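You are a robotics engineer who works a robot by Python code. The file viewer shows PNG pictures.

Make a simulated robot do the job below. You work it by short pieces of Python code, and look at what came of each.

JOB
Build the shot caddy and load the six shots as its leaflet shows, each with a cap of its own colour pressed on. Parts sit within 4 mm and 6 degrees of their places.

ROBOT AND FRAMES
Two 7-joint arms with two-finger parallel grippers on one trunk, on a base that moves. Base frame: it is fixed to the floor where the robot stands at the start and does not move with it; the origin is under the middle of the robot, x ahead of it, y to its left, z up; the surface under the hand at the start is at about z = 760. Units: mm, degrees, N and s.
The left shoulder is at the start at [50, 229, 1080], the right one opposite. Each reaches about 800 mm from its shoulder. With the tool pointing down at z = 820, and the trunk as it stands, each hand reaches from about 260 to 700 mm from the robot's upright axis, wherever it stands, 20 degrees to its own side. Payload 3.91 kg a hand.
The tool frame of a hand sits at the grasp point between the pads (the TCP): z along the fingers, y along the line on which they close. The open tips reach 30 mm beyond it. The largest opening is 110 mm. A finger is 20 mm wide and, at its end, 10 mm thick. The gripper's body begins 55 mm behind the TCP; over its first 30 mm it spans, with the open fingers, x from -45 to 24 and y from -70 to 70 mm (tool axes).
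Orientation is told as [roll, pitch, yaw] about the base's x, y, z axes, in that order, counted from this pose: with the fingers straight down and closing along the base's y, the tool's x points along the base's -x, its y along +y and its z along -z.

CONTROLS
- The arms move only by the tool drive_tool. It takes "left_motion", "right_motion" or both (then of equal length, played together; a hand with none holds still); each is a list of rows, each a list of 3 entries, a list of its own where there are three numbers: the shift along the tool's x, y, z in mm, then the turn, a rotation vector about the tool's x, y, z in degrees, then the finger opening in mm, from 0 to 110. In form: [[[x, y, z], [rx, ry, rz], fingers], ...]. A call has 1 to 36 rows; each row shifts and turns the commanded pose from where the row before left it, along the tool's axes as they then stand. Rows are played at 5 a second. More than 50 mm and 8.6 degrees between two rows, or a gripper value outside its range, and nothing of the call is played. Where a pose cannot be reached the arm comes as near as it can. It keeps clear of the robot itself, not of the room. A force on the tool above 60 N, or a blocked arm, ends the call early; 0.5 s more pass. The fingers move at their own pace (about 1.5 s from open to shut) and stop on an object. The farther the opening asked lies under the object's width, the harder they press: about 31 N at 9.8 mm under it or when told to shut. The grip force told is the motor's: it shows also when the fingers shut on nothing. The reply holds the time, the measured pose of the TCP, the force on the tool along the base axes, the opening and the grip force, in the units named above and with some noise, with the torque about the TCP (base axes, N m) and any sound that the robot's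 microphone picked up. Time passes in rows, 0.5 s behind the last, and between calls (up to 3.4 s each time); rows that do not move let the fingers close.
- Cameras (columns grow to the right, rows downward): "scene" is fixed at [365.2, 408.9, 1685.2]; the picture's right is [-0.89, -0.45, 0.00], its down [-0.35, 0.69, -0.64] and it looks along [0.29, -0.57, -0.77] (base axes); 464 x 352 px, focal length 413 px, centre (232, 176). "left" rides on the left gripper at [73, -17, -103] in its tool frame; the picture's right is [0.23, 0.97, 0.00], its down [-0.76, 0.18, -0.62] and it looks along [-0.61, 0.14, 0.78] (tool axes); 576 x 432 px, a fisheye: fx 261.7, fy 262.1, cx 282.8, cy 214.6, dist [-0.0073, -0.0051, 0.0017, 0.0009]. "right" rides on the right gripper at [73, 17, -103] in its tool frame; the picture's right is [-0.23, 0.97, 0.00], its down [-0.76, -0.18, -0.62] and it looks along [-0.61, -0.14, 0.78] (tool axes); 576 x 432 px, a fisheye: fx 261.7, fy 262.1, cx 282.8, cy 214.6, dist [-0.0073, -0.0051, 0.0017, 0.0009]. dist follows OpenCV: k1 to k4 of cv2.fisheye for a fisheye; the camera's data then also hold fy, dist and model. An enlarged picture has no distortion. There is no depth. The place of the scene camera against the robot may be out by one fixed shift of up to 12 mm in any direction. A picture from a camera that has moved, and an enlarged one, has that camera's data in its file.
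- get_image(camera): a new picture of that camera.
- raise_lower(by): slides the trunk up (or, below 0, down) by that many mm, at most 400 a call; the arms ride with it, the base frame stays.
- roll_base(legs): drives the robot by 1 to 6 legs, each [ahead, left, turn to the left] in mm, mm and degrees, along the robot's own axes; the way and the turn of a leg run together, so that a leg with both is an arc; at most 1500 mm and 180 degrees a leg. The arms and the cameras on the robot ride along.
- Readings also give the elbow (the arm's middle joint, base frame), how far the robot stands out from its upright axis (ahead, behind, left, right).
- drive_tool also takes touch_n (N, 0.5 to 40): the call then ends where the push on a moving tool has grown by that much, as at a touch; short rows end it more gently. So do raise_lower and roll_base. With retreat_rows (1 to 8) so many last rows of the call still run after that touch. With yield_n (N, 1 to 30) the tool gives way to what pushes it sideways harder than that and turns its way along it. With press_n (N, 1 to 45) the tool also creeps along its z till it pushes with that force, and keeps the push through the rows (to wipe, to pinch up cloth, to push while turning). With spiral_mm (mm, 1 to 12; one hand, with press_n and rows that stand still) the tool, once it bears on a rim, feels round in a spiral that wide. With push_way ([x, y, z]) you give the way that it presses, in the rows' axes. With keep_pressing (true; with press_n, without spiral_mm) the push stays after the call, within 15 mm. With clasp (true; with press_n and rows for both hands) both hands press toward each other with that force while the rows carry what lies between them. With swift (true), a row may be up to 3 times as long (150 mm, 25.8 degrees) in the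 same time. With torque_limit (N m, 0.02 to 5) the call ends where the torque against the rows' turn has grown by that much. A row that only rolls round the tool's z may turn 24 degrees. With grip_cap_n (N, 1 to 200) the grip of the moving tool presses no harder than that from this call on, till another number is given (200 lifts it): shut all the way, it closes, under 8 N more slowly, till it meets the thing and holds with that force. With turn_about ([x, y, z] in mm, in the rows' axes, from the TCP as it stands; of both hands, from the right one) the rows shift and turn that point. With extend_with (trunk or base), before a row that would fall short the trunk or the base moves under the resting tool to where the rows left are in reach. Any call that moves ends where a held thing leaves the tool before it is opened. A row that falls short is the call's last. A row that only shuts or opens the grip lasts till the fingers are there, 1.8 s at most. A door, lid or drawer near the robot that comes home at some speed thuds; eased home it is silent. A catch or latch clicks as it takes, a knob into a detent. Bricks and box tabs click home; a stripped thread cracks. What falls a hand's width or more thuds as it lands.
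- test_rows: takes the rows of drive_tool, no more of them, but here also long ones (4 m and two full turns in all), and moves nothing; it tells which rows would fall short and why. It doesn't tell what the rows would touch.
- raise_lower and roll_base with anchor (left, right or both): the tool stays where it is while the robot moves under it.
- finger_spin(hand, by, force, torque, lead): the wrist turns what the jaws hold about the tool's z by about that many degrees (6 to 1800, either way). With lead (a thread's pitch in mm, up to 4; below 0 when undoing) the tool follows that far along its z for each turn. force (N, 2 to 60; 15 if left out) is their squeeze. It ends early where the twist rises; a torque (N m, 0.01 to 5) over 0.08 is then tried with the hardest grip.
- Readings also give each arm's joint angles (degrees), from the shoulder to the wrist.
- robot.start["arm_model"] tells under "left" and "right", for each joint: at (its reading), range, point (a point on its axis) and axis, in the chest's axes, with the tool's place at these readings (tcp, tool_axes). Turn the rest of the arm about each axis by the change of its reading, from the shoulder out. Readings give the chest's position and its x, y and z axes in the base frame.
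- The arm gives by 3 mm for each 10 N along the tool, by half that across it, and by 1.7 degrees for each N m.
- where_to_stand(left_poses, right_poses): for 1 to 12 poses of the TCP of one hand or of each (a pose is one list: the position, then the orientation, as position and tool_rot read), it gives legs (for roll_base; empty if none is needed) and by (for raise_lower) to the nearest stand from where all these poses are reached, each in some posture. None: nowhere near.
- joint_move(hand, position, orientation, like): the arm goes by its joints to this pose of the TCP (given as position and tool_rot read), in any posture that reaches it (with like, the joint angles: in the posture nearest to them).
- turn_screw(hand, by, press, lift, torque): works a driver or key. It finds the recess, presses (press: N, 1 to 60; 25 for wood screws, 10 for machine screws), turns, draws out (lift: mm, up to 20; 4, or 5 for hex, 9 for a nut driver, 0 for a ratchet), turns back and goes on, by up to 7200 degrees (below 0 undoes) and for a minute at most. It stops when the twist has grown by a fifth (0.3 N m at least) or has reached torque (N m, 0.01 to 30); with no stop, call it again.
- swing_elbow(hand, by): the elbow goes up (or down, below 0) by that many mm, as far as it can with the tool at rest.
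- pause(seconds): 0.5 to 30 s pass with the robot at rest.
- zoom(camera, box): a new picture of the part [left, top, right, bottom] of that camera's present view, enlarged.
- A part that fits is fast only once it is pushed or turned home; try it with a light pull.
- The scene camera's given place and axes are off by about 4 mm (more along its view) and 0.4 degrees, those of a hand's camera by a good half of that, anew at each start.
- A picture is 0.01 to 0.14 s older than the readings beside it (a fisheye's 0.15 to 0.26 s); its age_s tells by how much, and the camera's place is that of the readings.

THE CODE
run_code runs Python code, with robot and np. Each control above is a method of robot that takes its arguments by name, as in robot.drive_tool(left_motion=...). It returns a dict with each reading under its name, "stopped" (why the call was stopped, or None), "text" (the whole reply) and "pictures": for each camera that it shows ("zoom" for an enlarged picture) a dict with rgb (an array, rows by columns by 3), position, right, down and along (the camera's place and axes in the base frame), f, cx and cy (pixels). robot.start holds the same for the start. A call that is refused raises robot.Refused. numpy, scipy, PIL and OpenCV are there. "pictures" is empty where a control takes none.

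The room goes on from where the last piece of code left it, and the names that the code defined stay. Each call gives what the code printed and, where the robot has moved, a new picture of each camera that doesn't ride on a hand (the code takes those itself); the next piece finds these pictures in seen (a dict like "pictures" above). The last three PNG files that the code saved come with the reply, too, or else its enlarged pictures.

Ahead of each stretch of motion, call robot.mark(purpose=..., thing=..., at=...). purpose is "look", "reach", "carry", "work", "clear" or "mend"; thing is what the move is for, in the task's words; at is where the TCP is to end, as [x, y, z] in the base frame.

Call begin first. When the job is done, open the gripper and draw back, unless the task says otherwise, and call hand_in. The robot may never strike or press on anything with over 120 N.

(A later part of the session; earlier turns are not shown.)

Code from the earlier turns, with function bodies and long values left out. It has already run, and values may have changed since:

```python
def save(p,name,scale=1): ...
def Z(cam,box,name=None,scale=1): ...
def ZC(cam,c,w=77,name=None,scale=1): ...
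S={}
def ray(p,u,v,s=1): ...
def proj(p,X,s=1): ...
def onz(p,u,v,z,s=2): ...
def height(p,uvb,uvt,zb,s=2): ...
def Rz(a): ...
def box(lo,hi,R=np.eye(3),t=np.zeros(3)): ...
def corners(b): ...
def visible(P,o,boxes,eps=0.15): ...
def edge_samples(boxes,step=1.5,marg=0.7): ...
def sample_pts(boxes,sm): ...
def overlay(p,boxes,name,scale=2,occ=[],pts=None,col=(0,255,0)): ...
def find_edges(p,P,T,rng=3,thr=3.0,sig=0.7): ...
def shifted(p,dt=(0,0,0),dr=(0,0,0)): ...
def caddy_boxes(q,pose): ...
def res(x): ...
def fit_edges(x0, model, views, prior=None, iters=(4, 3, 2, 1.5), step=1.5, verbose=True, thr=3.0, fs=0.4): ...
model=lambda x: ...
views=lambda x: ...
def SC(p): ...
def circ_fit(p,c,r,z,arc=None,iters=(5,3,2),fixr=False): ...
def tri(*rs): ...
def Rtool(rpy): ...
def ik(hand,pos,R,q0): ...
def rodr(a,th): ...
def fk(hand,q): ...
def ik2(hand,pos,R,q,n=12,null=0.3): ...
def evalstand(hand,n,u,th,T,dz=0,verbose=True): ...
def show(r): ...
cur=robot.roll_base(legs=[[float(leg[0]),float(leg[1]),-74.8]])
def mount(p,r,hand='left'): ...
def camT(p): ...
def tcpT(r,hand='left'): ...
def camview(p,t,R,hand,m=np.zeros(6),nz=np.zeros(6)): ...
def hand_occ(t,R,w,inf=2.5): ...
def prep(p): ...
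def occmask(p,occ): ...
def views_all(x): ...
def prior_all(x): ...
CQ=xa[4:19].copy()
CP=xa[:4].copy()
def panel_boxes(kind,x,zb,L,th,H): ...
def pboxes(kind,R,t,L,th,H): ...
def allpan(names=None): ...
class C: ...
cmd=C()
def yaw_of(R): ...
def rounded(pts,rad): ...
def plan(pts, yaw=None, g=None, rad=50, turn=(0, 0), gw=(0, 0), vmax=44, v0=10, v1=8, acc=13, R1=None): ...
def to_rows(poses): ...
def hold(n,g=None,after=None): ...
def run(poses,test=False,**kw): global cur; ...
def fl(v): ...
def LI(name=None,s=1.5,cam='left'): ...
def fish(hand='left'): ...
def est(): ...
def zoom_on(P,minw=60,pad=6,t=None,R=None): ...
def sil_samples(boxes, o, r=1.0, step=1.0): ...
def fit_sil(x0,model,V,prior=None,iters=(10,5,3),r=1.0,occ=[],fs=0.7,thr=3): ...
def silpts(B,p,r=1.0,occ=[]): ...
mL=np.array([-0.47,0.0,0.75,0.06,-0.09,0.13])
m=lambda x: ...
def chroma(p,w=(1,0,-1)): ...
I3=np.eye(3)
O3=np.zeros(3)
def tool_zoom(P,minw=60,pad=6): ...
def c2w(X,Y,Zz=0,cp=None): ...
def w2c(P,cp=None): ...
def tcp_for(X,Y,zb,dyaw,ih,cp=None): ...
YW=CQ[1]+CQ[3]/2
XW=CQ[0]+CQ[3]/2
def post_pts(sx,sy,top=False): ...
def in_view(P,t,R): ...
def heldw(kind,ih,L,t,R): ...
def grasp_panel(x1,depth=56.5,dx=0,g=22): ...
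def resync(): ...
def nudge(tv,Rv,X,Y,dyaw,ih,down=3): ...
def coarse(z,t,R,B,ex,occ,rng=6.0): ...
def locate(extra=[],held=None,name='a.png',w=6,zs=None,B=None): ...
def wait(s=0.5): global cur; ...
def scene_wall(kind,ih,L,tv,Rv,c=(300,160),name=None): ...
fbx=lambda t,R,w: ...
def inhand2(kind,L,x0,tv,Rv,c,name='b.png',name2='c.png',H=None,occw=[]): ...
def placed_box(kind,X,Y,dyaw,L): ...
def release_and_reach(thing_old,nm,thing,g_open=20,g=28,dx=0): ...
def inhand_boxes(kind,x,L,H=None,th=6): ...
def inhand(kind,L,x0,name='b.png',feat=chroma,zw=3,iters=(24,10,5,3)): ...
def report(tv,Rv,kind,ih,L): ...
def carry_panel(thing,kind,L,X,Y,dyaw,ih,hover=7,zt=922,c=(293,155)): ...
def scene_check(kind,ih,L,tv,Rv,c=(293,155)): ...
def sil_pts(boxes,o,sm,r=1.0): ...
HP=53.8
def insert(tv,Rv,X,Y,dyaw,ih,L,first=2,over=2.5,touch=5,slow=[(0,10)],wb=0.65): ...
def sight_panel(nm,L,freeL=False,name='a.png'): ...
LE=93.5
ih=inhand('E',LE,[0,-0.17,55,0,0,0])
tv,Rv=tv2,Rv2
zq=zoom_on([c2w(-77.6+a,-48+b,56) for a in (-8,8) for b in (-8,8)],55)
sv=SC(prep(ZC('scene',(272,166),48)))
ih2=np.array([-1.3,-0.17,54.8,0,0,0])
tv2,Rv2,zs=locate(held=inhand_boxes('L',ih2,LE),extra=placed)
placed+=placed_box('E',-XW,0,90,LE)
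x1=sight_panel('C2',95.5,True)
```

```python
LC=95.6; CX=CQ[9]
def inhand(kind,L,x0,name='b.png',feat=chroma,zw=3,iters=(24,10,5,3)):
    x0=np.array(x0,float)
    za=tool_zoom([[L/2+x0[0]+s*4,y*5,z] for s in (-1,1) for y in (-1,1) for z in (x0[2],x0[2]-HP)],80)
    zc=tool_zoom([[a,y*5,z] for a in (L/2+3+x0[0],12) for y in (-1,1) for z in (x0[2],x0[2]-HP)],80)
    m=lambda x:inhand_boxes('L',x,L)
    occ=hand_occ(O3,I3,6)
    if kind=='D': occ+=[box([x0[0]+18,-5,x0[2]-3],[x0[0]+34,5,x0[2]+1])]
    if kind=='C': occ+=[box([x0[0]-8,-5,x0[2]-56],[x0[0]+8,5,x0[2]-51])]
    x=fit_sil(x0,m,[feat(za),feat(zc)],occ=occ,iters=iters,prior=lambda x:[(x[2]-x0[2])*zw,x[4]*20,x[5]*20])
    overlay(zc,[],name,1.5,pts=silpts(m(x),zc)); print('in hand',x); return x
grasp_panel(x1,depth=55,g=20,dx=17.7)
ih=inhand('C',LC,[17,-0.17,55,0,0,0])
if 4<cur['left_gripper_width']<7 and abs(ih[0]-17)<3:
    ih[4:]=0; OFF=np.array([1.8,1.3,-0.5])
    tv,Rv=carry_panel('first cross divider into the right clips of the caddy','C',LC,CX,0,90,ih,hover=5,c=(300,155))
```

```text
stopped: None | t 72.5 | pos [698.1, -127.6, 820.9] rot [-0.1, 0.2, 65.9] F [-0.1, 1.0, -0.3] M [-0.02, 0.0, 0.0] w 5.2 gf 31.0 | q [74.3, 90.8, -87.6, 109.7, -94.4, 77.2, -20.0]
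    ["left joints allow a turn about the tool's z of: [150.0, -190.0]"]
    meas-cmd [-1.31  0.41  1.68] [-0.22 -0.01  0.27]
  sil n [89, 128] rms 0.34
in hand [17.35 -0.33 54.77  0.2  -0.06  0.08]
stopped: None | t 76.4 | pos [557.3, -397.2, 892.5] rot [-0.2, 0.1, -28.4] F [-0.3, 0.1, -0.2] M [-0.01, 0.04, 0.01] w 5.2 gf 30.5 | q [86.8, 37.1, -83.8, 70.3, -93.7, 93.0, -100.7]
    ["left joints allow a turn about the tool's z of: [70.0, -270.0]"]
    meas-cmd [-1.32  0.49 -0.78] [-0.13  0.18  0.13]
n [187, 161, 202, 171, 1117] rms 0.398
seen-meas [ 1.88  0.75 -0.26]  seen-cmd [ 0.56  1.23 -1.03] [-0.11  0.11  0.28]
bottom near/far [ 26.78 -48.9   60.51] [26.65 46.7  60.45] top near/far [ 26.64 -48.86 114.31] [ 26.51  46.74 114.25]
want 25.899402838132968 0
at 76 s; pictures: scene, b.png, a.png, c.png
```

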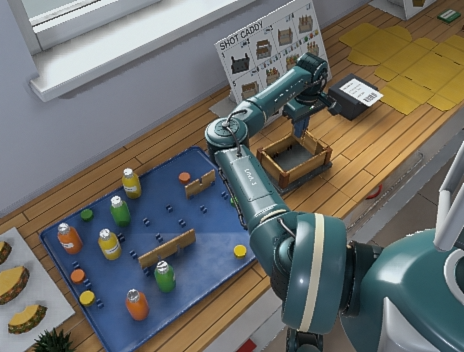

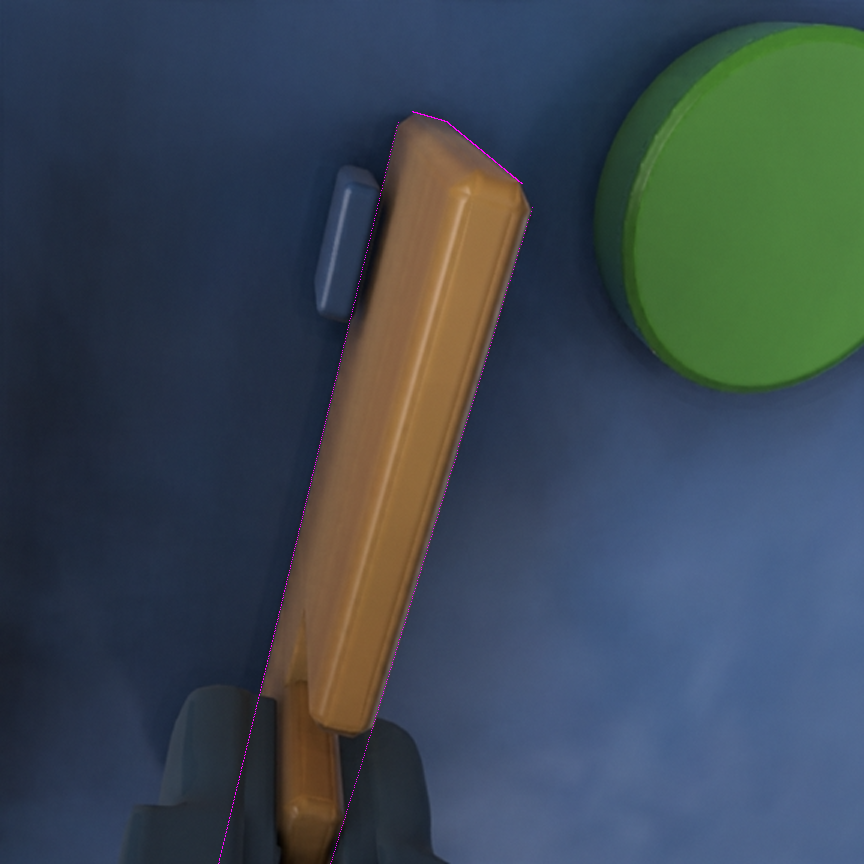

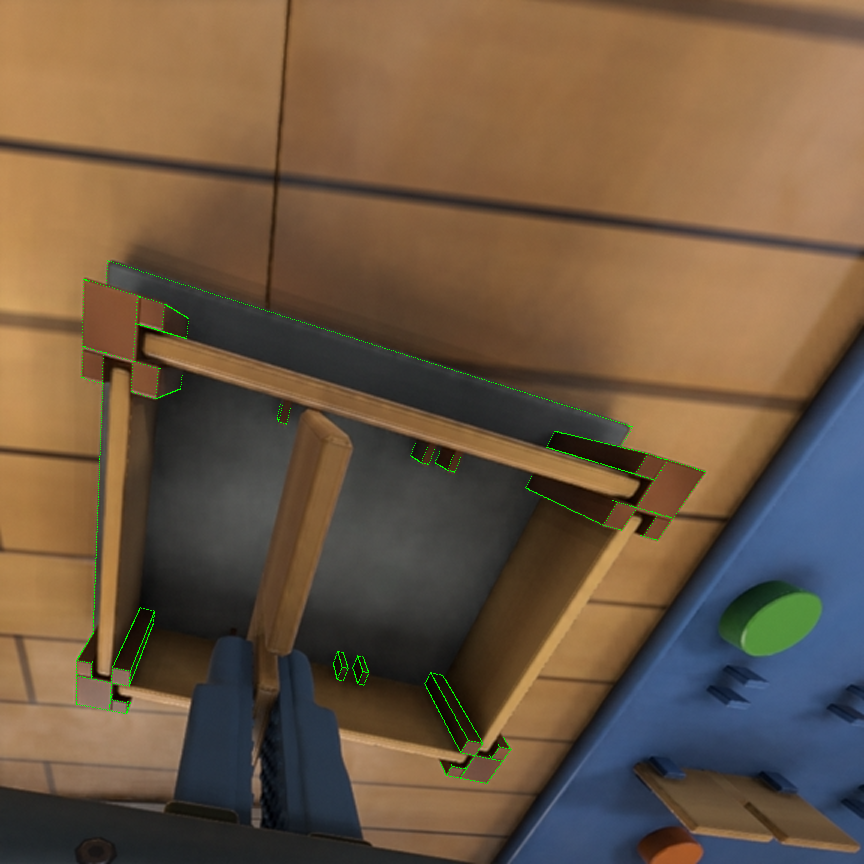

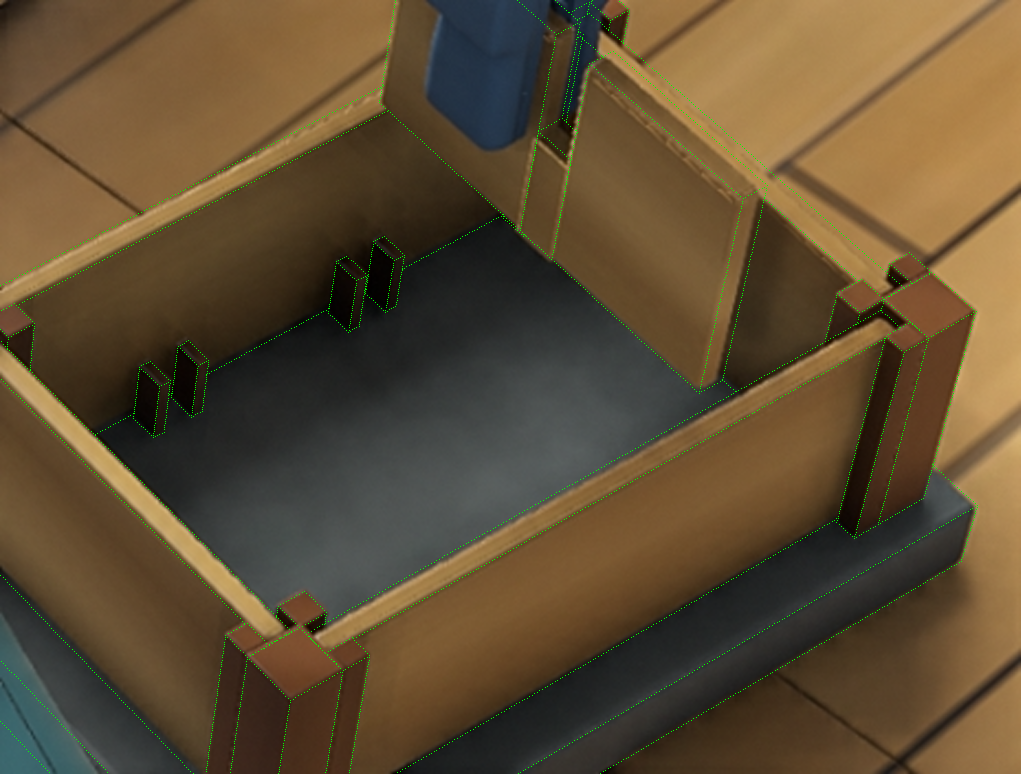

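```python
def fit_placed(tv,Rv,X,Y,dyaw,L,s,others,held,name=None,kind='L',minw=70):
    Rr=Rz(CP[3]+dyaw); c=c2w(X,Y,0)
    P=[c+Rr@[a,b,z] for a in s for b in (-5,5) for z in (HP,HP-20)]
    z=camview(zoom_on(P,minw),tv,Rv,'left',mL)
    m=lambda x:pboxes('L',Rz(CP[3]+dyaw+x[1]),c+Rr@[0,x[0],0],L,6,HP)
    occ=hand_occ(tv,Rv,6,3)+[(lo-1,hi+1,R_,t_) for lo,hi,R_,t_ in caddy_boxes(CQ,CP)[1:]+others+held]+[box([-L/2-2,-6,-1],[L/2+2,6,3],Rr,c)]
    x=fit_sil([0,0],m,[z],occ=occ,iters=(7,4,3),prior=lambda x:[x[0]*.5,x[1]*2])
    if name: overlay(z,[],name,1.5,pts=silpts(m(x),z,occ=occ))
    return x
held=heldw('L',ih,LC,tv,Rv)
print('front',fit_placed(tv,Rv,0,-YW,0,145.6,(-20,70),placed[2:],held,'a.png'))
print('back',fit_placed(tv,Rv,0,YW,0,145.6,(-70,70),placed[2:],held,'b.png'))
```

```text
sil n [54] rms 0.42
front [-0.45 -0.1 ]
  sil n [24] rms 0.34
back [-0.25 -0.26]
at 76 s; pictures: a.png, b.png
```

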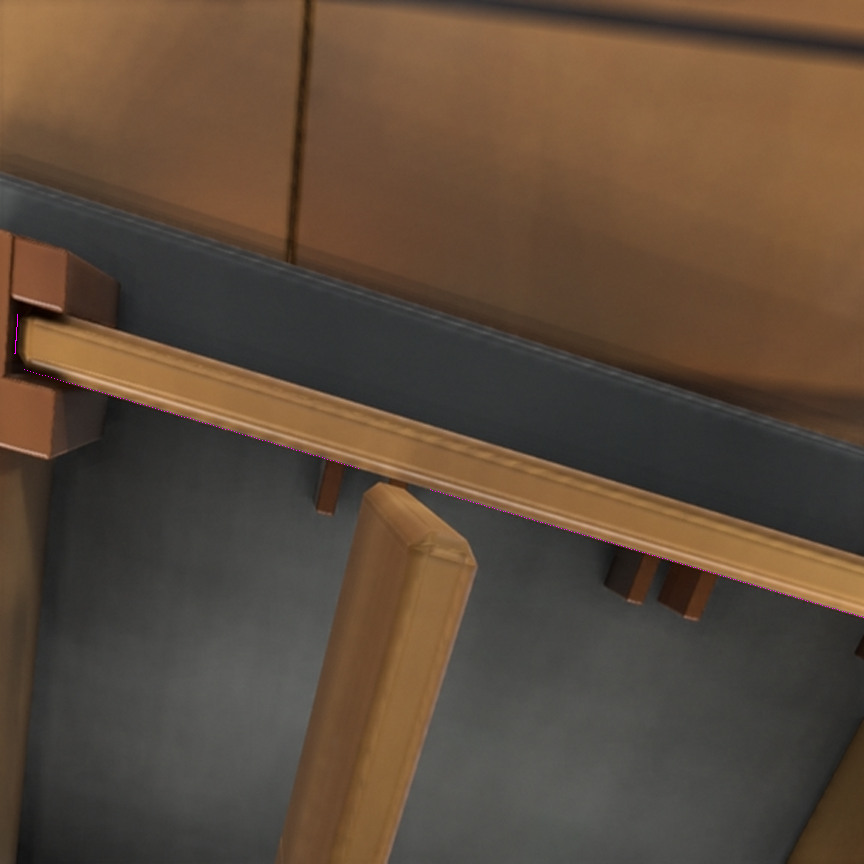

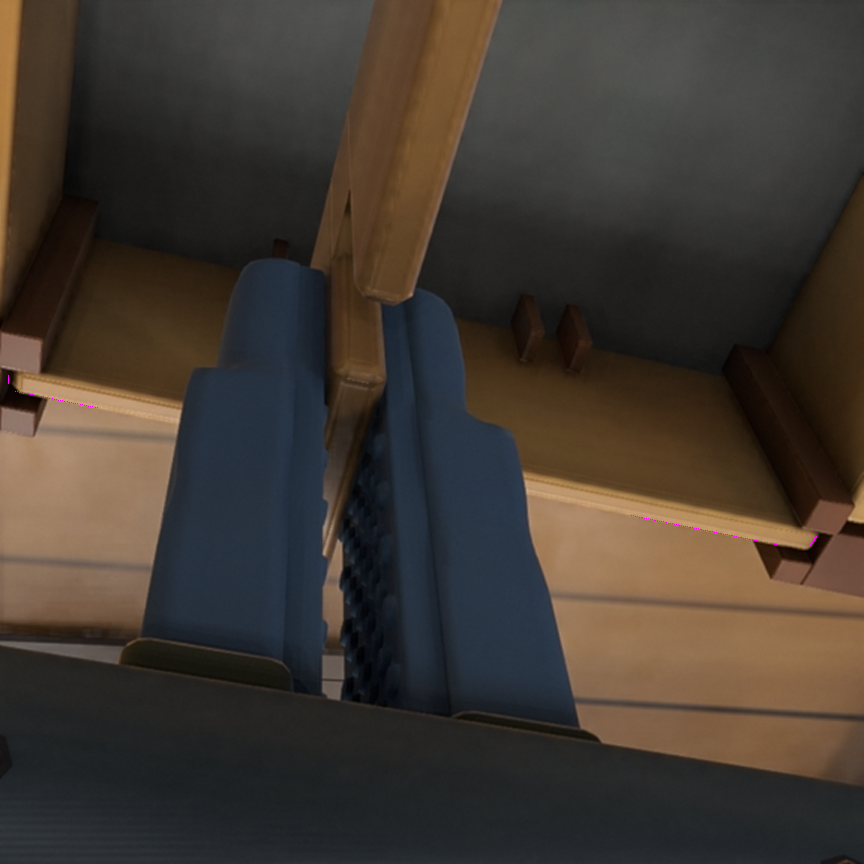

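```python
def lower(tv,Rv,X,Y,dyaw,ih,L,to,first=1.5,touch=4,slow=(0,9),settle=2):
    lo,hi,Rr,tt=inhand_boxes('L',ih,L)[0]
    E=np.array([w2c(tv+Rv@(tt+Rr@[s*L/2,0,z])) for z in (0,HP) for s in (1,-1)])
    c=E[:2].mean(0); dv=E[1]-E[0]
    dy=(dyaw-np.degrees(np.arctan2(dv[1],dv[0]))+180)%360-180
    d=Rz(CP[3])@np.array([X-c[0],Y-c[1],0]); D=c[2]-to; print('correction',X-c[0],Y-c[1],'yaw',round(dy,2))
    R1=Rz(dy)@cmd.R; p=cmd.p+d; zs_=[first]; z=first; v=2.
    while z<D-1e-6:
        v=2. if slow[0]<=z<slow[1] else min(v+1.5,5,max(1.5,(D-z)*0.6))
        z=min(z+v,D); 
        if D-z<0.7: z=D
        zs_.append(z)
    ps=[(p-[0,0,z],R1,cmd.g) for z in zs_]; ps+=hold(settle,None,ps); z0=cur['left_position'][2]
    run(ps,touch_n=touch); dz=z0-cur['left_position'][2]; print('went down',round(dz,1),'of',round(D,1),'rows',len(ps))
    if cur['stopped']: cmd.p=p-[0,0,dz]; cmd.R=R1
ih=np.array([17.35,-0.2,54.8,0.03,0,0])
lower(tv,Rv,CX,-0.45,90,ih,LC,20)
tv,Rv,zs=locate(held=inhand_boxes('L',ih,LC),extra=placed); E=report(tv,Rv,'C',ih,LC)
zq=zoom_on([c2w(CX+a,-45+b,16) for a in (-10,10) for b in (-8,8)],55); save(zq,'b.png',1.5)
```

```text
correction -0.6866786480436069 0.6411924318858262 yaw -0.24
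stopped: None | t 79.6 | pos [557.5, -395.8, 853.5] rot [-0.1, 0.0, -28.9] F [0.6, -0.5, 0.0] M [-0.03, 0.0, 0.01] w 5.2 gf 30.9 | q [84.0, 37.1, -86.6, 69.9, -94.3, 87.9, -101.4]
    ["left joints allow a turn about the tool's z of: [70.0, -270.0]"]
    meas-cmd [-2.01  1.59  0.68] [-0.09  0.05 -0.13]
went down 39.0 of 40.5 rows 15
n [193, 125, 218, 137, 916] rms 0.4
seen-meas [ 2.91  0.35 -0.14]  seen-cmd [0.91 1.94 0.54] [-0.17  0.15  0.02]
bottom near/far [ 24.82 -48.3   21.62] [25.25 47.3  21.53] top near/far [ 24.61 -48.25  75.42] [25.04 47.35 75.33]
at 80 s; pictures: scene, a.png, b.png
```

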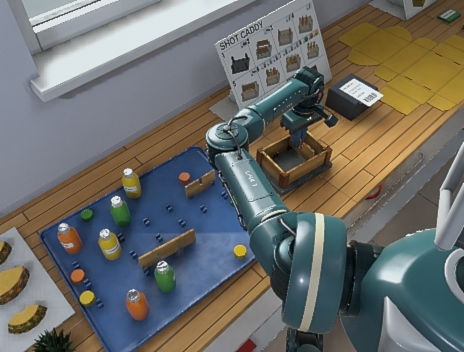

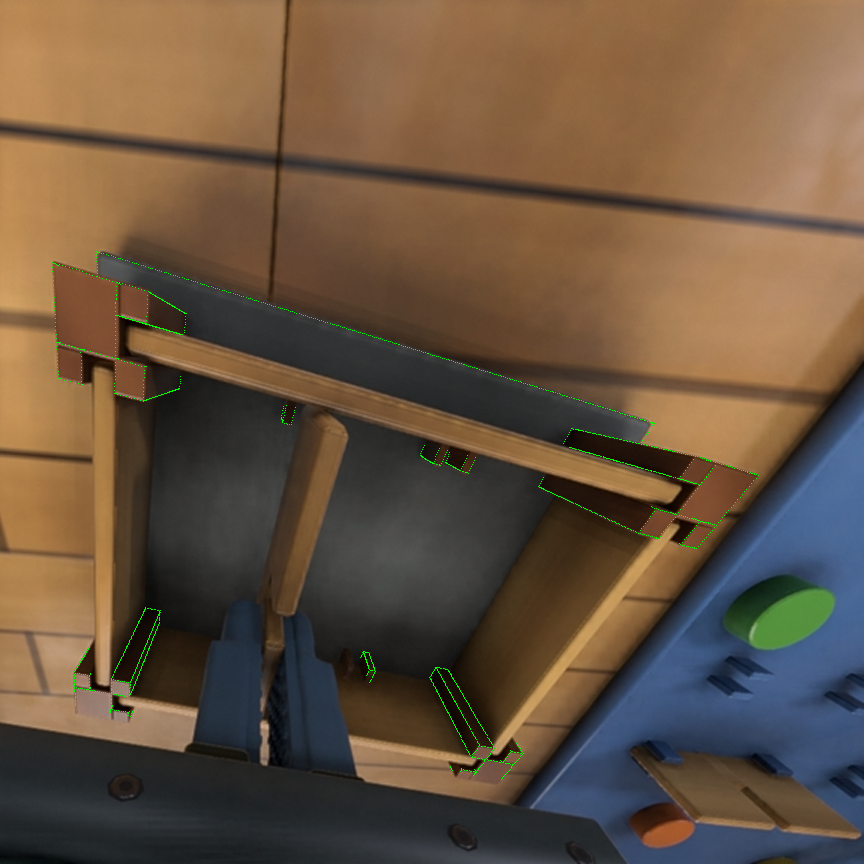

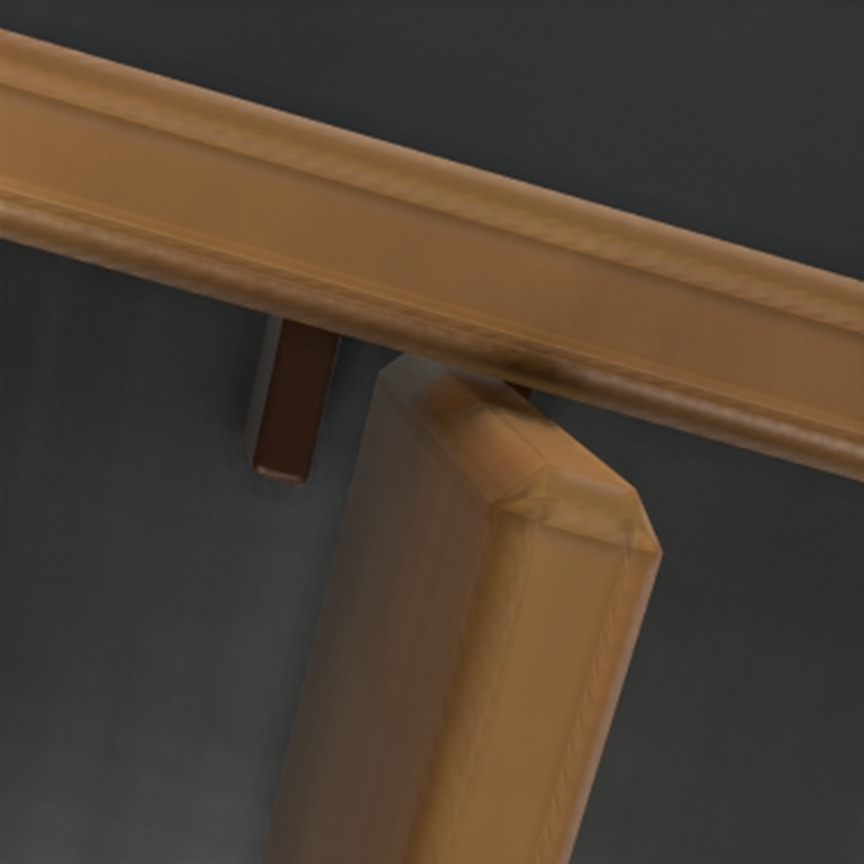

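```python
def errs(tv,Rv,X,Y,dyaw,ih,L):
    lo,hi,Rr,tt=inhand_boxes('L',ih,L)[0]
    E=np.array([w2c(tv+Rv@(tt+Rr@[s*L/2,0,0])) for s in (1,-1)])
    a=Rz(dyaw); e=(E-[X,Y,0])@a; return e[:,1],e[:,0].mean(),E[:,2].mean()
lower(tv,Rv,CX,-0.45,90,ih,LC,18,first=1.8)
tv,Rv,zs=locate(held=inhand_boxes('L',ih,LC),extra=placed,name=None); E=report(tv,Rv,'C',ih,LC)
ea,el,ez=errs(tv,Rv,CX,-0.45,90,ih,LC); print(ea,el,ez)
if abs(ea).max()<0.7:
    left=insert(tv,Rv,CX,-0.45,90,ih,LC,first=1.2,slow=[(0,6)])
    tv2,Rv2,zs=locate(held=inhand_boxes('L',ih,LC),extra=placed); E=report(tv2,Rv2,'C',ih,LC)
```

```text
correction 0.8656246276114139 0.0479549221418793 yaw 0.26
stopped: None | t 80.6 | pos [558.3, -397.3, 849.5] rot [0.0, 0.0, -28.5] F [-0.2, 0.8, 0.3] M [0.01, 0.0, -0.01] w 5.2 gf 30.8 | q [83.6, 36.7, -86.8, 69.2, -94.6, 87.6, -101.4]
    ["left joints allow a turn about the tool's z of: [70.0, -270.0]"]
    meas-cmd [-0.84  0.87  0.25] [0.   0.   0.01]
went down 4.0 of 3.6 rows 4
n [182, 113, 160, 116, 809] rms 0.396
seen-meas [ 2.63  0.62 -0.74]  seen-cmd [ 1.79  1.49 -0.49] [-0.03 -0.11  0.08]
bottom near/far [ 25.78 -47.1   16.83] [25.67 48.5  17.01] top near/far [ 25.8  -47.2   70.63] [25.7  48.4  70.81]
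[0.12 0.23] 1.1484032888586952 16.918050027720085
correction 0.16426434270911727 -1.113331237386152 yaw -0.06
stopped: None | t 83.0 | pos [557.6, -397.8, 833.3] rot [0.0, 0.2, -28.5] F [0.8, 0.7, 3.3] M [0.08, 0.07, -0.03] w 5.2 gf 30.2 | q [82.0, 36.3, -87.2, 68.6, -95.1, 85.9, -101.6]
    ["left joints allow a turn about the tool's z of: [70.0, -270.0]"]
    meas-cmd [-0.48 -0.01  3.47] [0.1  0.18 0.08]
went down 16.2 of 16.9 rows 11
n [190, 50, 172, 53, 666] rms 0.396
seen-meas [ 2.02  1.1  -0.96]  seen-cmd [1.54 1.08 2.51] [0.03 0.07 0.15]
bottom near/far [ 26.47 -48.42   0.62] [26.35 47.18  0.49] top near/far [ 26.46 -48.35  54.42] [26.34 47.25 54.29]
at 83 s; pictures: scene, a.png
```

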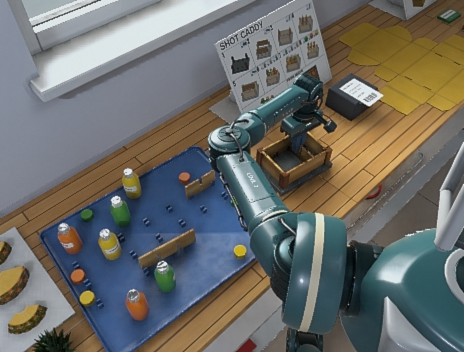

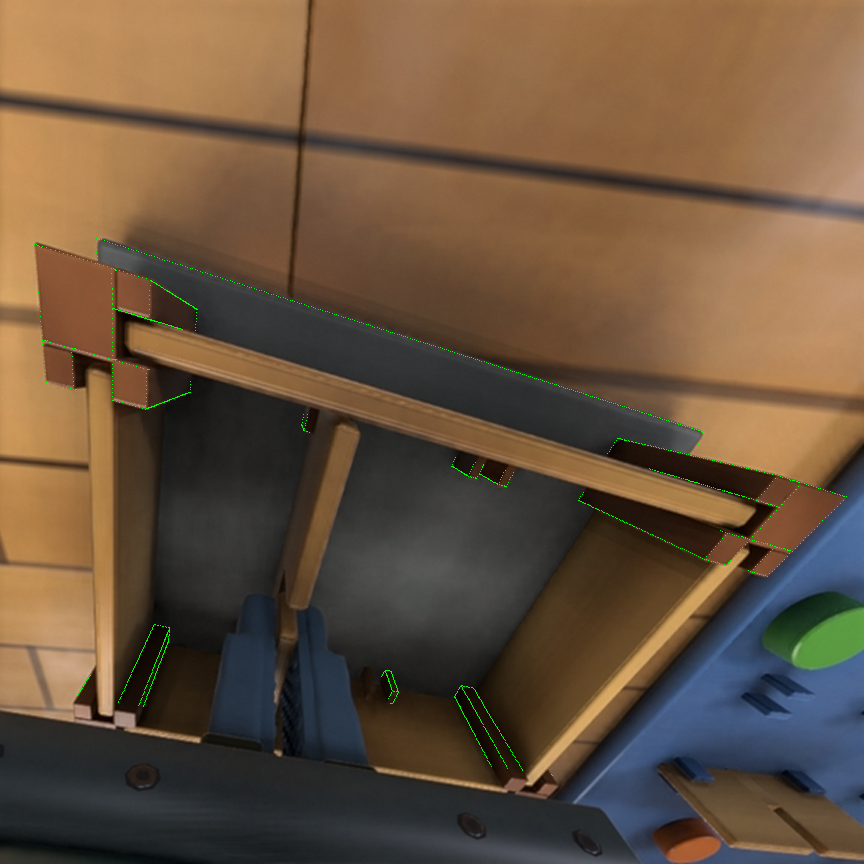

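```python
placed+=placed_box('C',CX+0.4,-0.6,90,LC)
release_and_reach('first cross divider','C1','second cross divider of the caddy',dx=17)
x1=sight_panel('C1',95.6,True)
```

```text
stopped: None | t 83.8 | pos [557.2, -398.0, 831.0] rot [0.0, 0.2, -28.5] F [0.3, -0.7, -0.6] M [0.01, -0.01, -0.02] w 19.9 gf 0.1 | q [81.8, 36.3, -87.2, 68.6, -95.2, 85.7, -101.5]
    ["left joints allow a turn about the tool's z of: [70.0, -270.0]"]
    meas-cmd [-0.88 -0.21  1.17] [0.1  0.18 0.08]
stopped: None | t 87.5 | pos [751.6, -152.3, 873.6] rot [0.0, 0.2, 65.8] F [0.0, -0.1, 0.6] M [0.01, -0.04, -0.01] w 28.2 gf 0.0 | q [79.8, 86.7, -82.4, 96.6, -90.8, 87.3, -29.7]
    ["left joints allow a turn about the tool's z of: [140.0, -200.0]"]
    meas-cmd [-1.71  0.63  1.6 ] [-0.18  0.08 -0.07]
  sil n [215] rms 0.39
  sil n [90, 90, 215] rms 0.39
C1 [ 748.32 -169.36 -114.24  763.81   94.82] in tool [ 17.04  -2.16 108.19] prev [ 748.36 -167.95 -114.13]
at 88 s; pictures: scene, a.png
```

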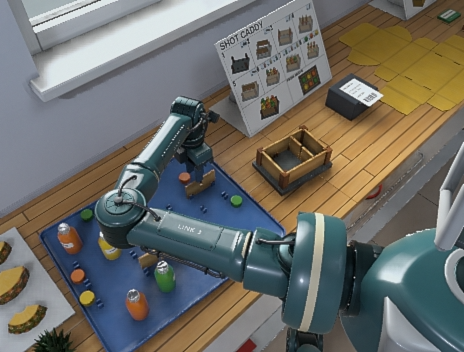

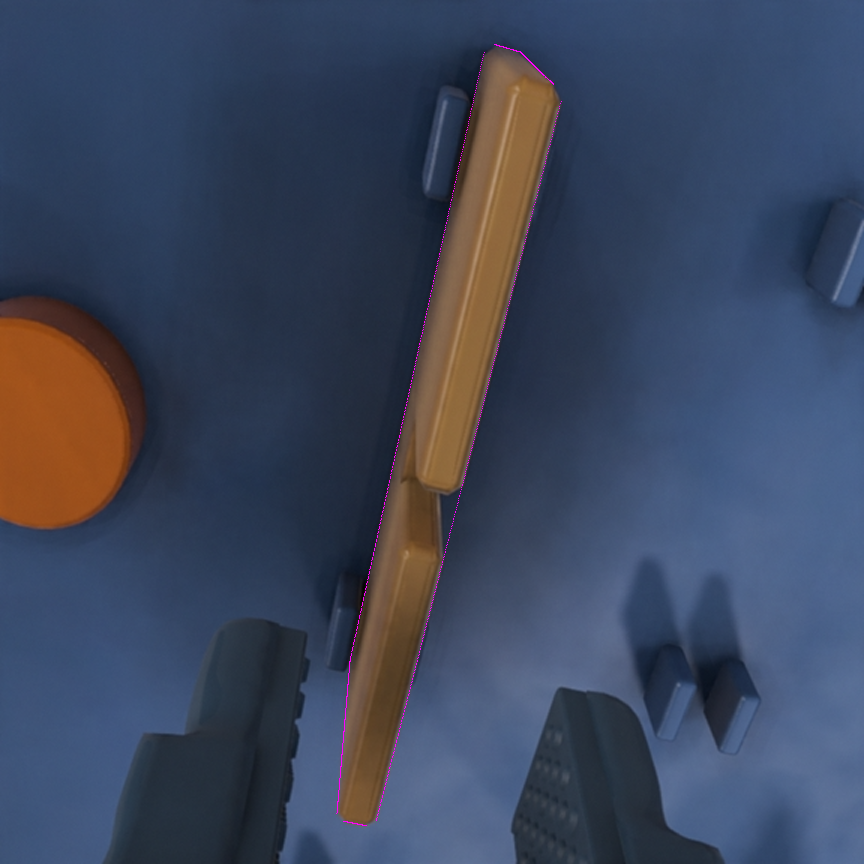

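```python
LC=95.4
grasp_panel(x1,depth=55,g=20,dx=17.7)
ih=inhand('C',LC,[17,-0.17,55,0,0,0])
if 4<cur['left_gripper_width']<7 and abs(ih[0]-17)<3:
    ih=np.array([ih[0],-0.2,ih[2],0.03,0,0]); OFF=np.array([1.6,1.4,-0.5])
    tv,Rv=carry_panel('second cross divider into the left clips of the caddy','C',LC,-CX,-0.3,90,ih,hover=5,c=(288,158))
    held=heldw('L',ih,LC,tv,Rv)
    wf=fit_placed(tv,Rv,0,-YW,0,145.6,(-70,30),placed[2:],held); wb=fit_placed(tv,Rv,0,YW,0,145.6,(-70,70),placed[2:],held); print(wf,wb)
```

```text
stopped: None | t 89.6 | pos [755.3, -153.2, 819.1] rot [0.1, 0.1, 65.8] F [-0.7, -0.4, 1.0] M [-0.01, -0.01, 0.01] w 5.0 gf 31.1 | q [73.9, 85.1, -85.7, 94.4, -92.2, 78.3, -30.1]
    ["left joints allow a turn about the tool's z of: [140.0, -200.0]"]
    meas-cmd [-0.29  0.02  0.29] [-0.05  0.13  0.04]
  sil n [80, 118] rms 0.29
in hand [16.72 -0.09 54.78  0.08  0.03  0.05]
stopped: None | t 93.5 | pos [584.1, -350.4, 892.1] rot [-0.2, -0.3, -28.4] F [0.2, 0.8, 0.2] M [0.0, 0.02, 0.02] w 5.0 gf 31.3 | q [86.0, 47.2, -83.3, 81.9, -93.5, 93.2, -99.2]
    ["left joints allow a turn about the tool's z of: [70.0, -270.0]"]
    meas-cmd [ 1.46  1.59 -1.19] [-0.32 -0.17  0.29]
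n [193, 37, 206, 133, 819] rms 0.414
seen-meas [1.31 0.55 1.19]  seen-cmd [2.77 2.14 0.01] [-0.29 -0.16  0.48]
bottom near/far [-26.62 -47.05  61.19] [-27.09  48.35  61.66] top near/far [-26.78 -47.32 114.99] [-27.25  48.08 115.46]
want -25.899402838132968 -0.3
  sil n [58] rms 0.51
  sil n [28] rms 0.19
[-0.55 -0.06] [-0.15  0.12]
at 94 s; pictures: scene, b.png, a.png, c.png
```

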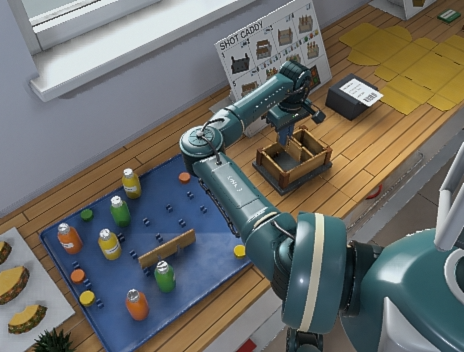

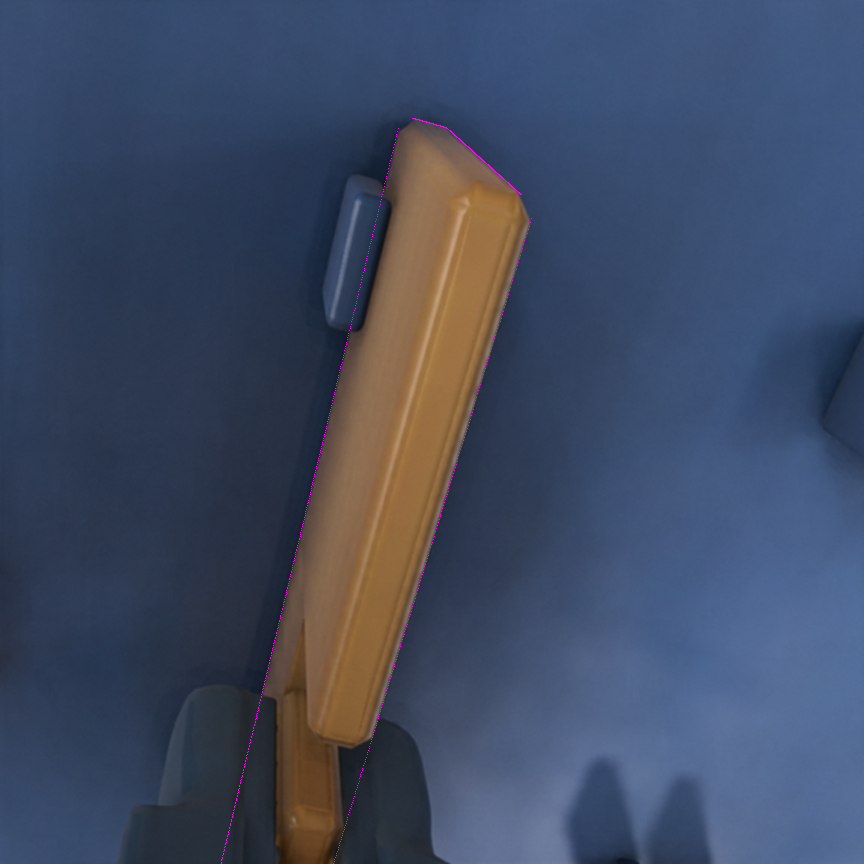

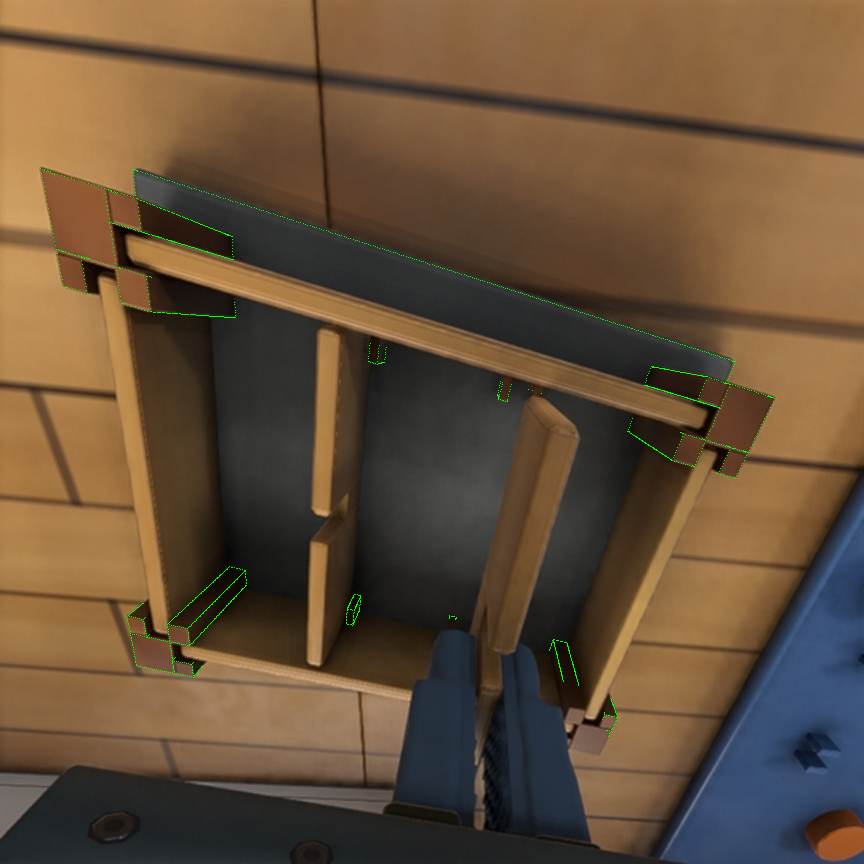

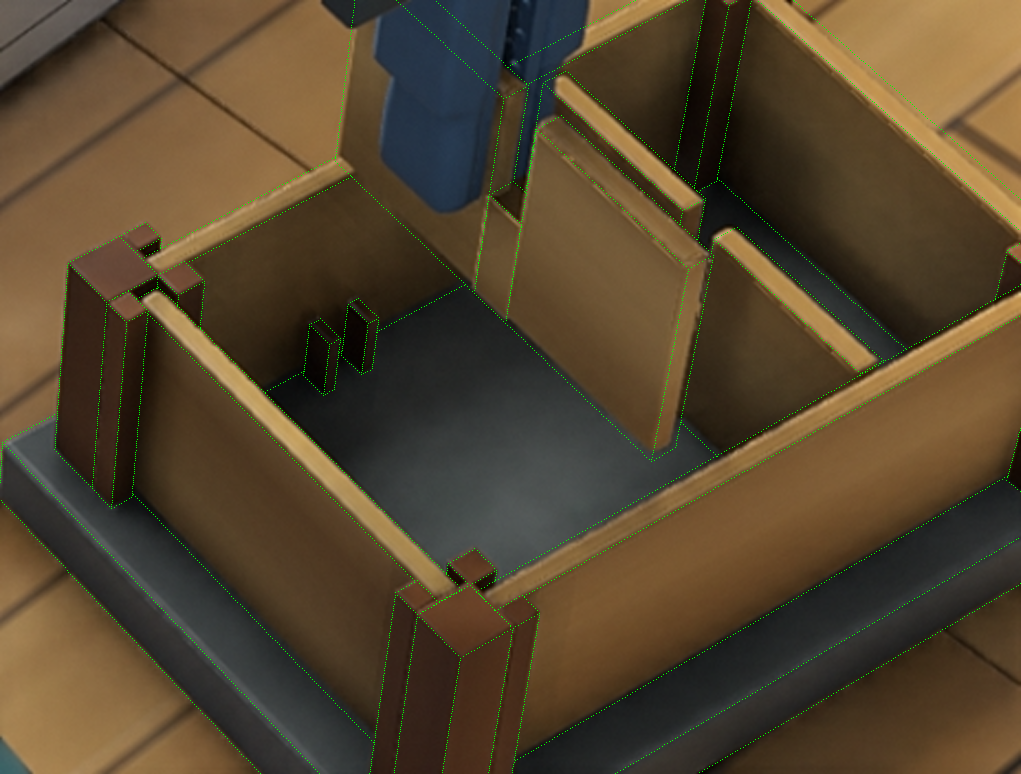

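```python
MEANOFF=np.array([1.85,1.55])
def shrunk(tv,k):
    t=tv.copy(); t[:2]=tv[:2]+k*(cmd.p[:2]+MEANOFF-tv[:2]); return t
lower(shrunk(tv,0.4),Rv,-CX,-0.35,90,ih,LC,19)
tv,Rv,zs=locate(held=inhand_boxes('L',ih,LC),extra=placed); E=report(tv,Rv,'C',ih,LC)
ea,el,ez=errs(tv,Rv,-CX,-0.35,90,ih,LC); print(ea,el,ez)
```

```text
correction 0.5742361638400304 -0.7867202869948272 yaw -0.28
stopped: None | t 96.7 | pos [582.5, -350.8, 851.0] rot [0.1, 0.1, -29.0] F [0.1, -0.3, -1.2] M [0.0, 0.02, 0.02] w 5.0 gf 30.5 | q [81.8, 46.5, -84.5, 81.0, -95.4, 88.9, -99.9]
    ["left joints allow a turn about the tool's z of: [70.0, -270.0]"]
    meas-cmd [0.82 1.32 0.14] [ 0.14  0.04 -0.02]
went down 41.1 of 42.4 rows 15
n [187, 24, 183, 95, 715] rms 0.404
seen-meas [ 0.94 -0.05 -0.07]  seen-cmd [1.77 1.27 0.07] [0.37 0.03 0.32]
bottom near/far [-25.77 -48.77  19.37] [-25.5   46.63  19.03] top near/far [-25.47 -48.58  73.17] [-25.21  46.82  72.83]
[-0.13 -0.4 ] -0.7203229632896786 19.199918803469643
at 97 s; pictures: scene, a.png
```

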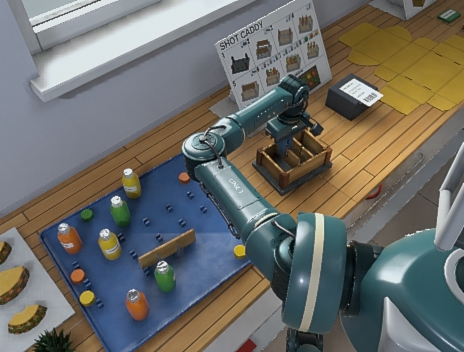

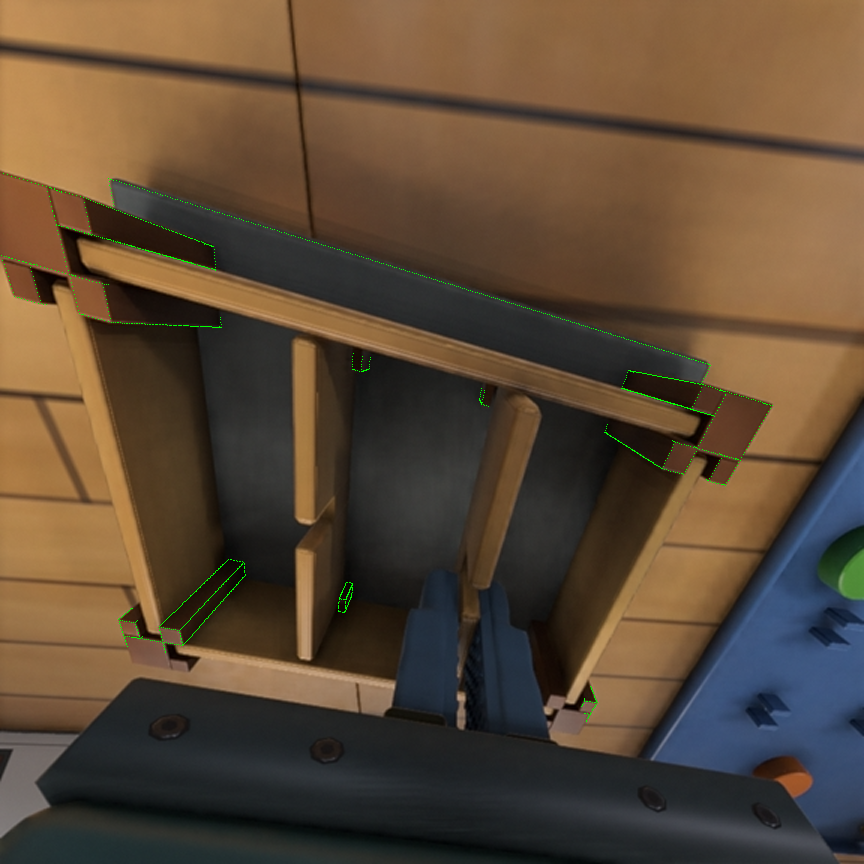

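```python
left=insert(tv,Rv,-CX,-0.5,90,ih,LC,first=1.5,slow=[(0,6)],wb=0.9)
tv2,Rv2,zs=locate(held=inhand_boxes('L',ih,LC),extra=placed); E=report(tv2,Rv2,'C',ih,LC)
```

```text
correction -0.29232684121281594 0.5515237849309125 yaw 0.16
stopped: None | t 99.1 | pos [581.2, -352.8, 833.2] rot [0.1, 0.1, -28.9] F [0.3, 0.0, 4.3] M [0.07, -0.01, 0.0] w 5.0 gf 31.0 | q [79.9, 46.2, -85.1, 80.1, -96.4, 86.7, -100.3]
    ["left joints allow a turn about the tool's z of: [70.0, -270.0]"]
    meas-cmd [-1.1  -0.67  4.04] [ 0.14  0.04 -0.08]
went down 17.8 of 19.2 rows 11
n [186, 2, 205, 23, 540] rms 0.394
seen-meas [ 2.78  1.62 -1.73]  seen-cmd [1.67 0.95 2.31] [ 0.36 -0.01  0.2 ]
bottom near/far [-25.69 -48.11  -0.14] [-25.49  47.29  -0.4 ] top near/far [-25.39 -47.96  53.66] [-25.19  47.44  53.4 ]
at 99 s; pictures: scene, a.png
```

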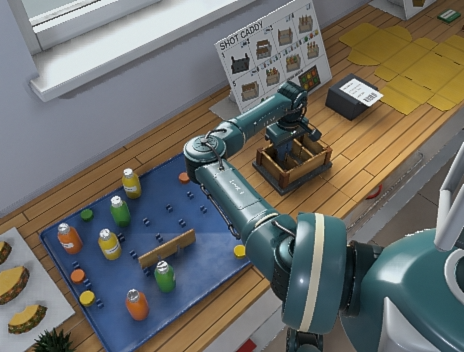

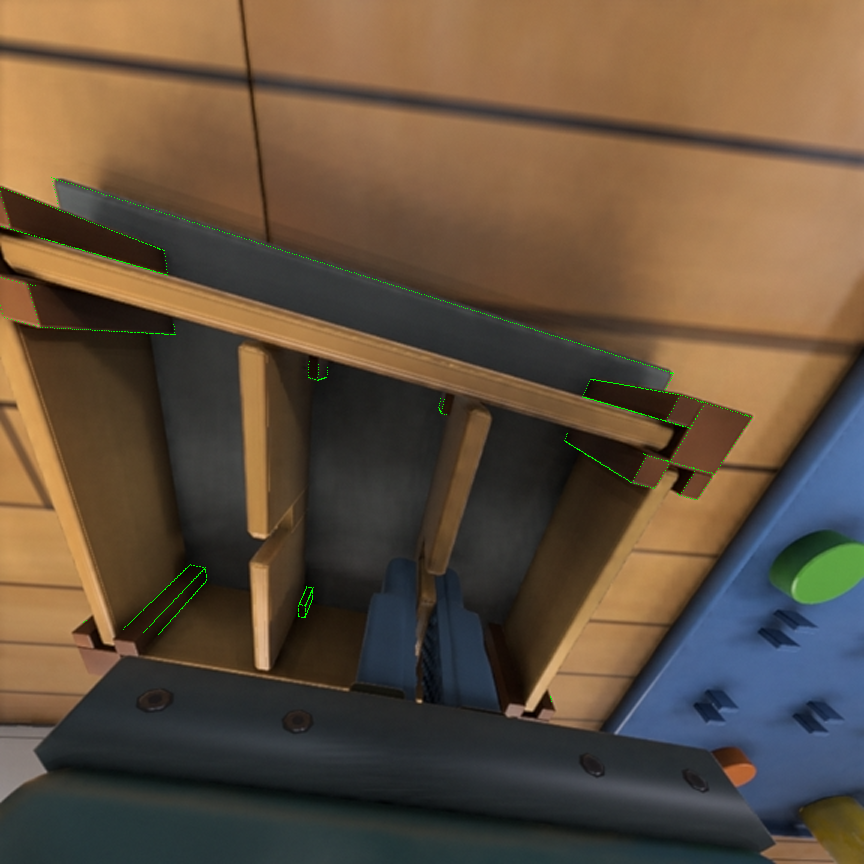

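```python
placed+=placed_box('C',-CX+0.4,-0.4,90,LC)
release_and_reach('second cross divider','D','long divider of the caddy',dx=0)
x1=sight_panel('D',148,True)
```

```text
stopped: None | t 100.1 | pos [581.1, -352.8, 833.2] rot [0.2, 0.1, -28.9] F [-0.5, 1.4, 0.0] M [0.01, -0.02, 0.0] w 20.4 gf 0.2 | q [79.9, 46.2, -85.1, 80.2, -96.4, 86.8, -100.2]
    ["left joints allow a turn about the tool's z of: [70.0, -270.0]"]
    meas-cmd [-1.2  -0.67  4.04] [ 0.22 -0.01 -0.08]
stopped: None | t 104.0 | pos [715.3, 40.7, 874.2] rot [0.0, 0.2, 60.2] F [-0.8, -0.2, 0.2] M [0.02, -0.01, 0.0] w 28.3 gf 0.0 | q [81.7, 124.2, -88.8, 123.1, -89.1, 82.6, -46.2]
    ["left joints allow a turn about the tool's z of: [120.0, -210.0]"]
    meas-cmd [-3.09  0.88  2.2 ] [-0.17  0.1   0.25]
  sil n [163] rms 0.30
  sil n [84, 28, 164] rms 0.35
D [ 720.11   40.09 -120.02  764.81  148.  ] in tool [ -1.09  -1.35 107.19] prev [ 720.39   40.32 -120.05]
at 104 s; pictures: scene, a.png
```

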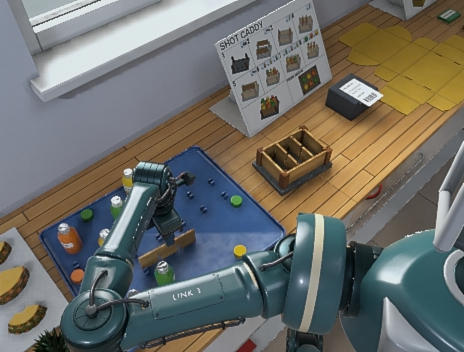

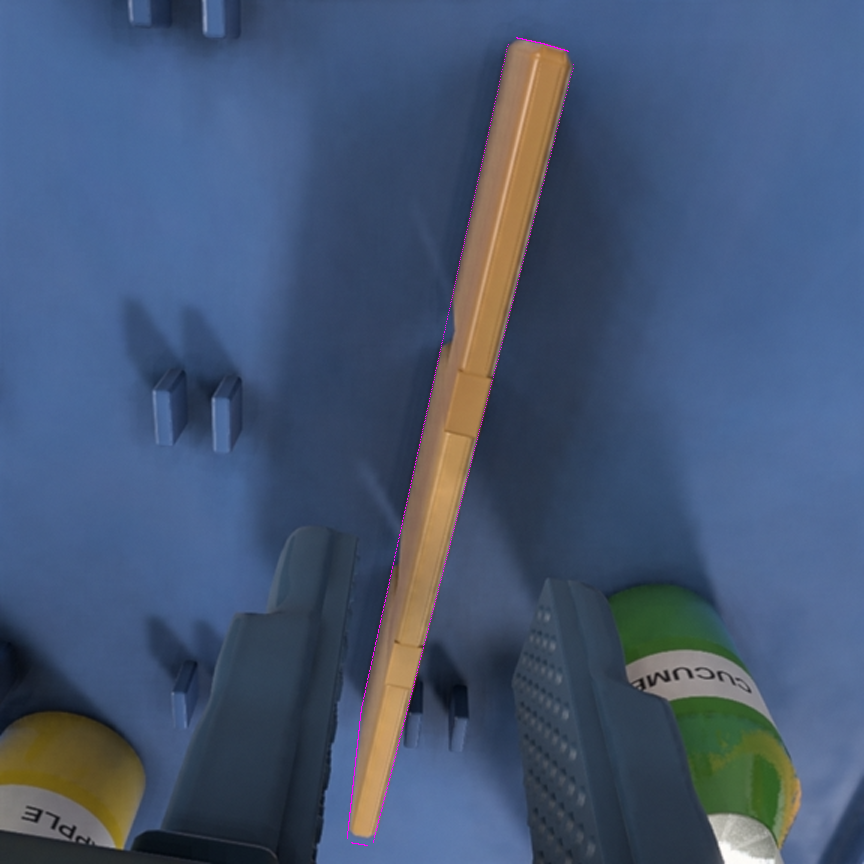

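```python
t,R=cmd.p,cmd.R
cs=corners(panel_boxes('L',x1,x1[3],148,6,HP)[0])
zz=[zoom_on(cs[[1,3,5,7]],80),zoom_on(cs[[0,2,4,6]],70),zoom_on(cs)]
V=[chroma(camview(z,t,R,'left',mL)) for z in zz]
m=lambda x:panel_boxes('L',x,x[3],x[4],6,HP)
x1=fit_sil(x1,m,V,occ=hand_occ(t,R,28)[1:],iters=(10,5,3),prior=lambda x:[(x[3]-764)*1,(x[4]-147.6)*2]); print(x1)
for uv in [(477,375),(459,434),(410,645),(398,687)]:
    P=onz(V[2],*uv,x1[3]+HP,1.5); print((P-np.r_[x1[:2],0])@Rz(x1[2]))
p=chroma(SC(S['e'])); print(fit_sil([720.3,40.3,-120,147.7,53.8],lambda x:panel_boxes('L',x,763.5,x[3],6,x[4]),[p],iters=(4,3,2)))
overlay(V[1],[],'a.png',1.3,pts=silpts(m(x1),V[1]))
```

```text
sil n [84, 34, 189] rms 0.38
[ 719.68   39.55 -120.04  763.52  146.68]
[ 30.73  -0.57 817.32]
[ 20.89  -0.03 817.32]
[-20.97  -0.61 817.32]
[-31.1   -0.3  817.32]
  sil n [230] rms 0.35
[ 720.1    40.61 -120.06  147.67   54.24]
at 104 s; pictures: a.png
```

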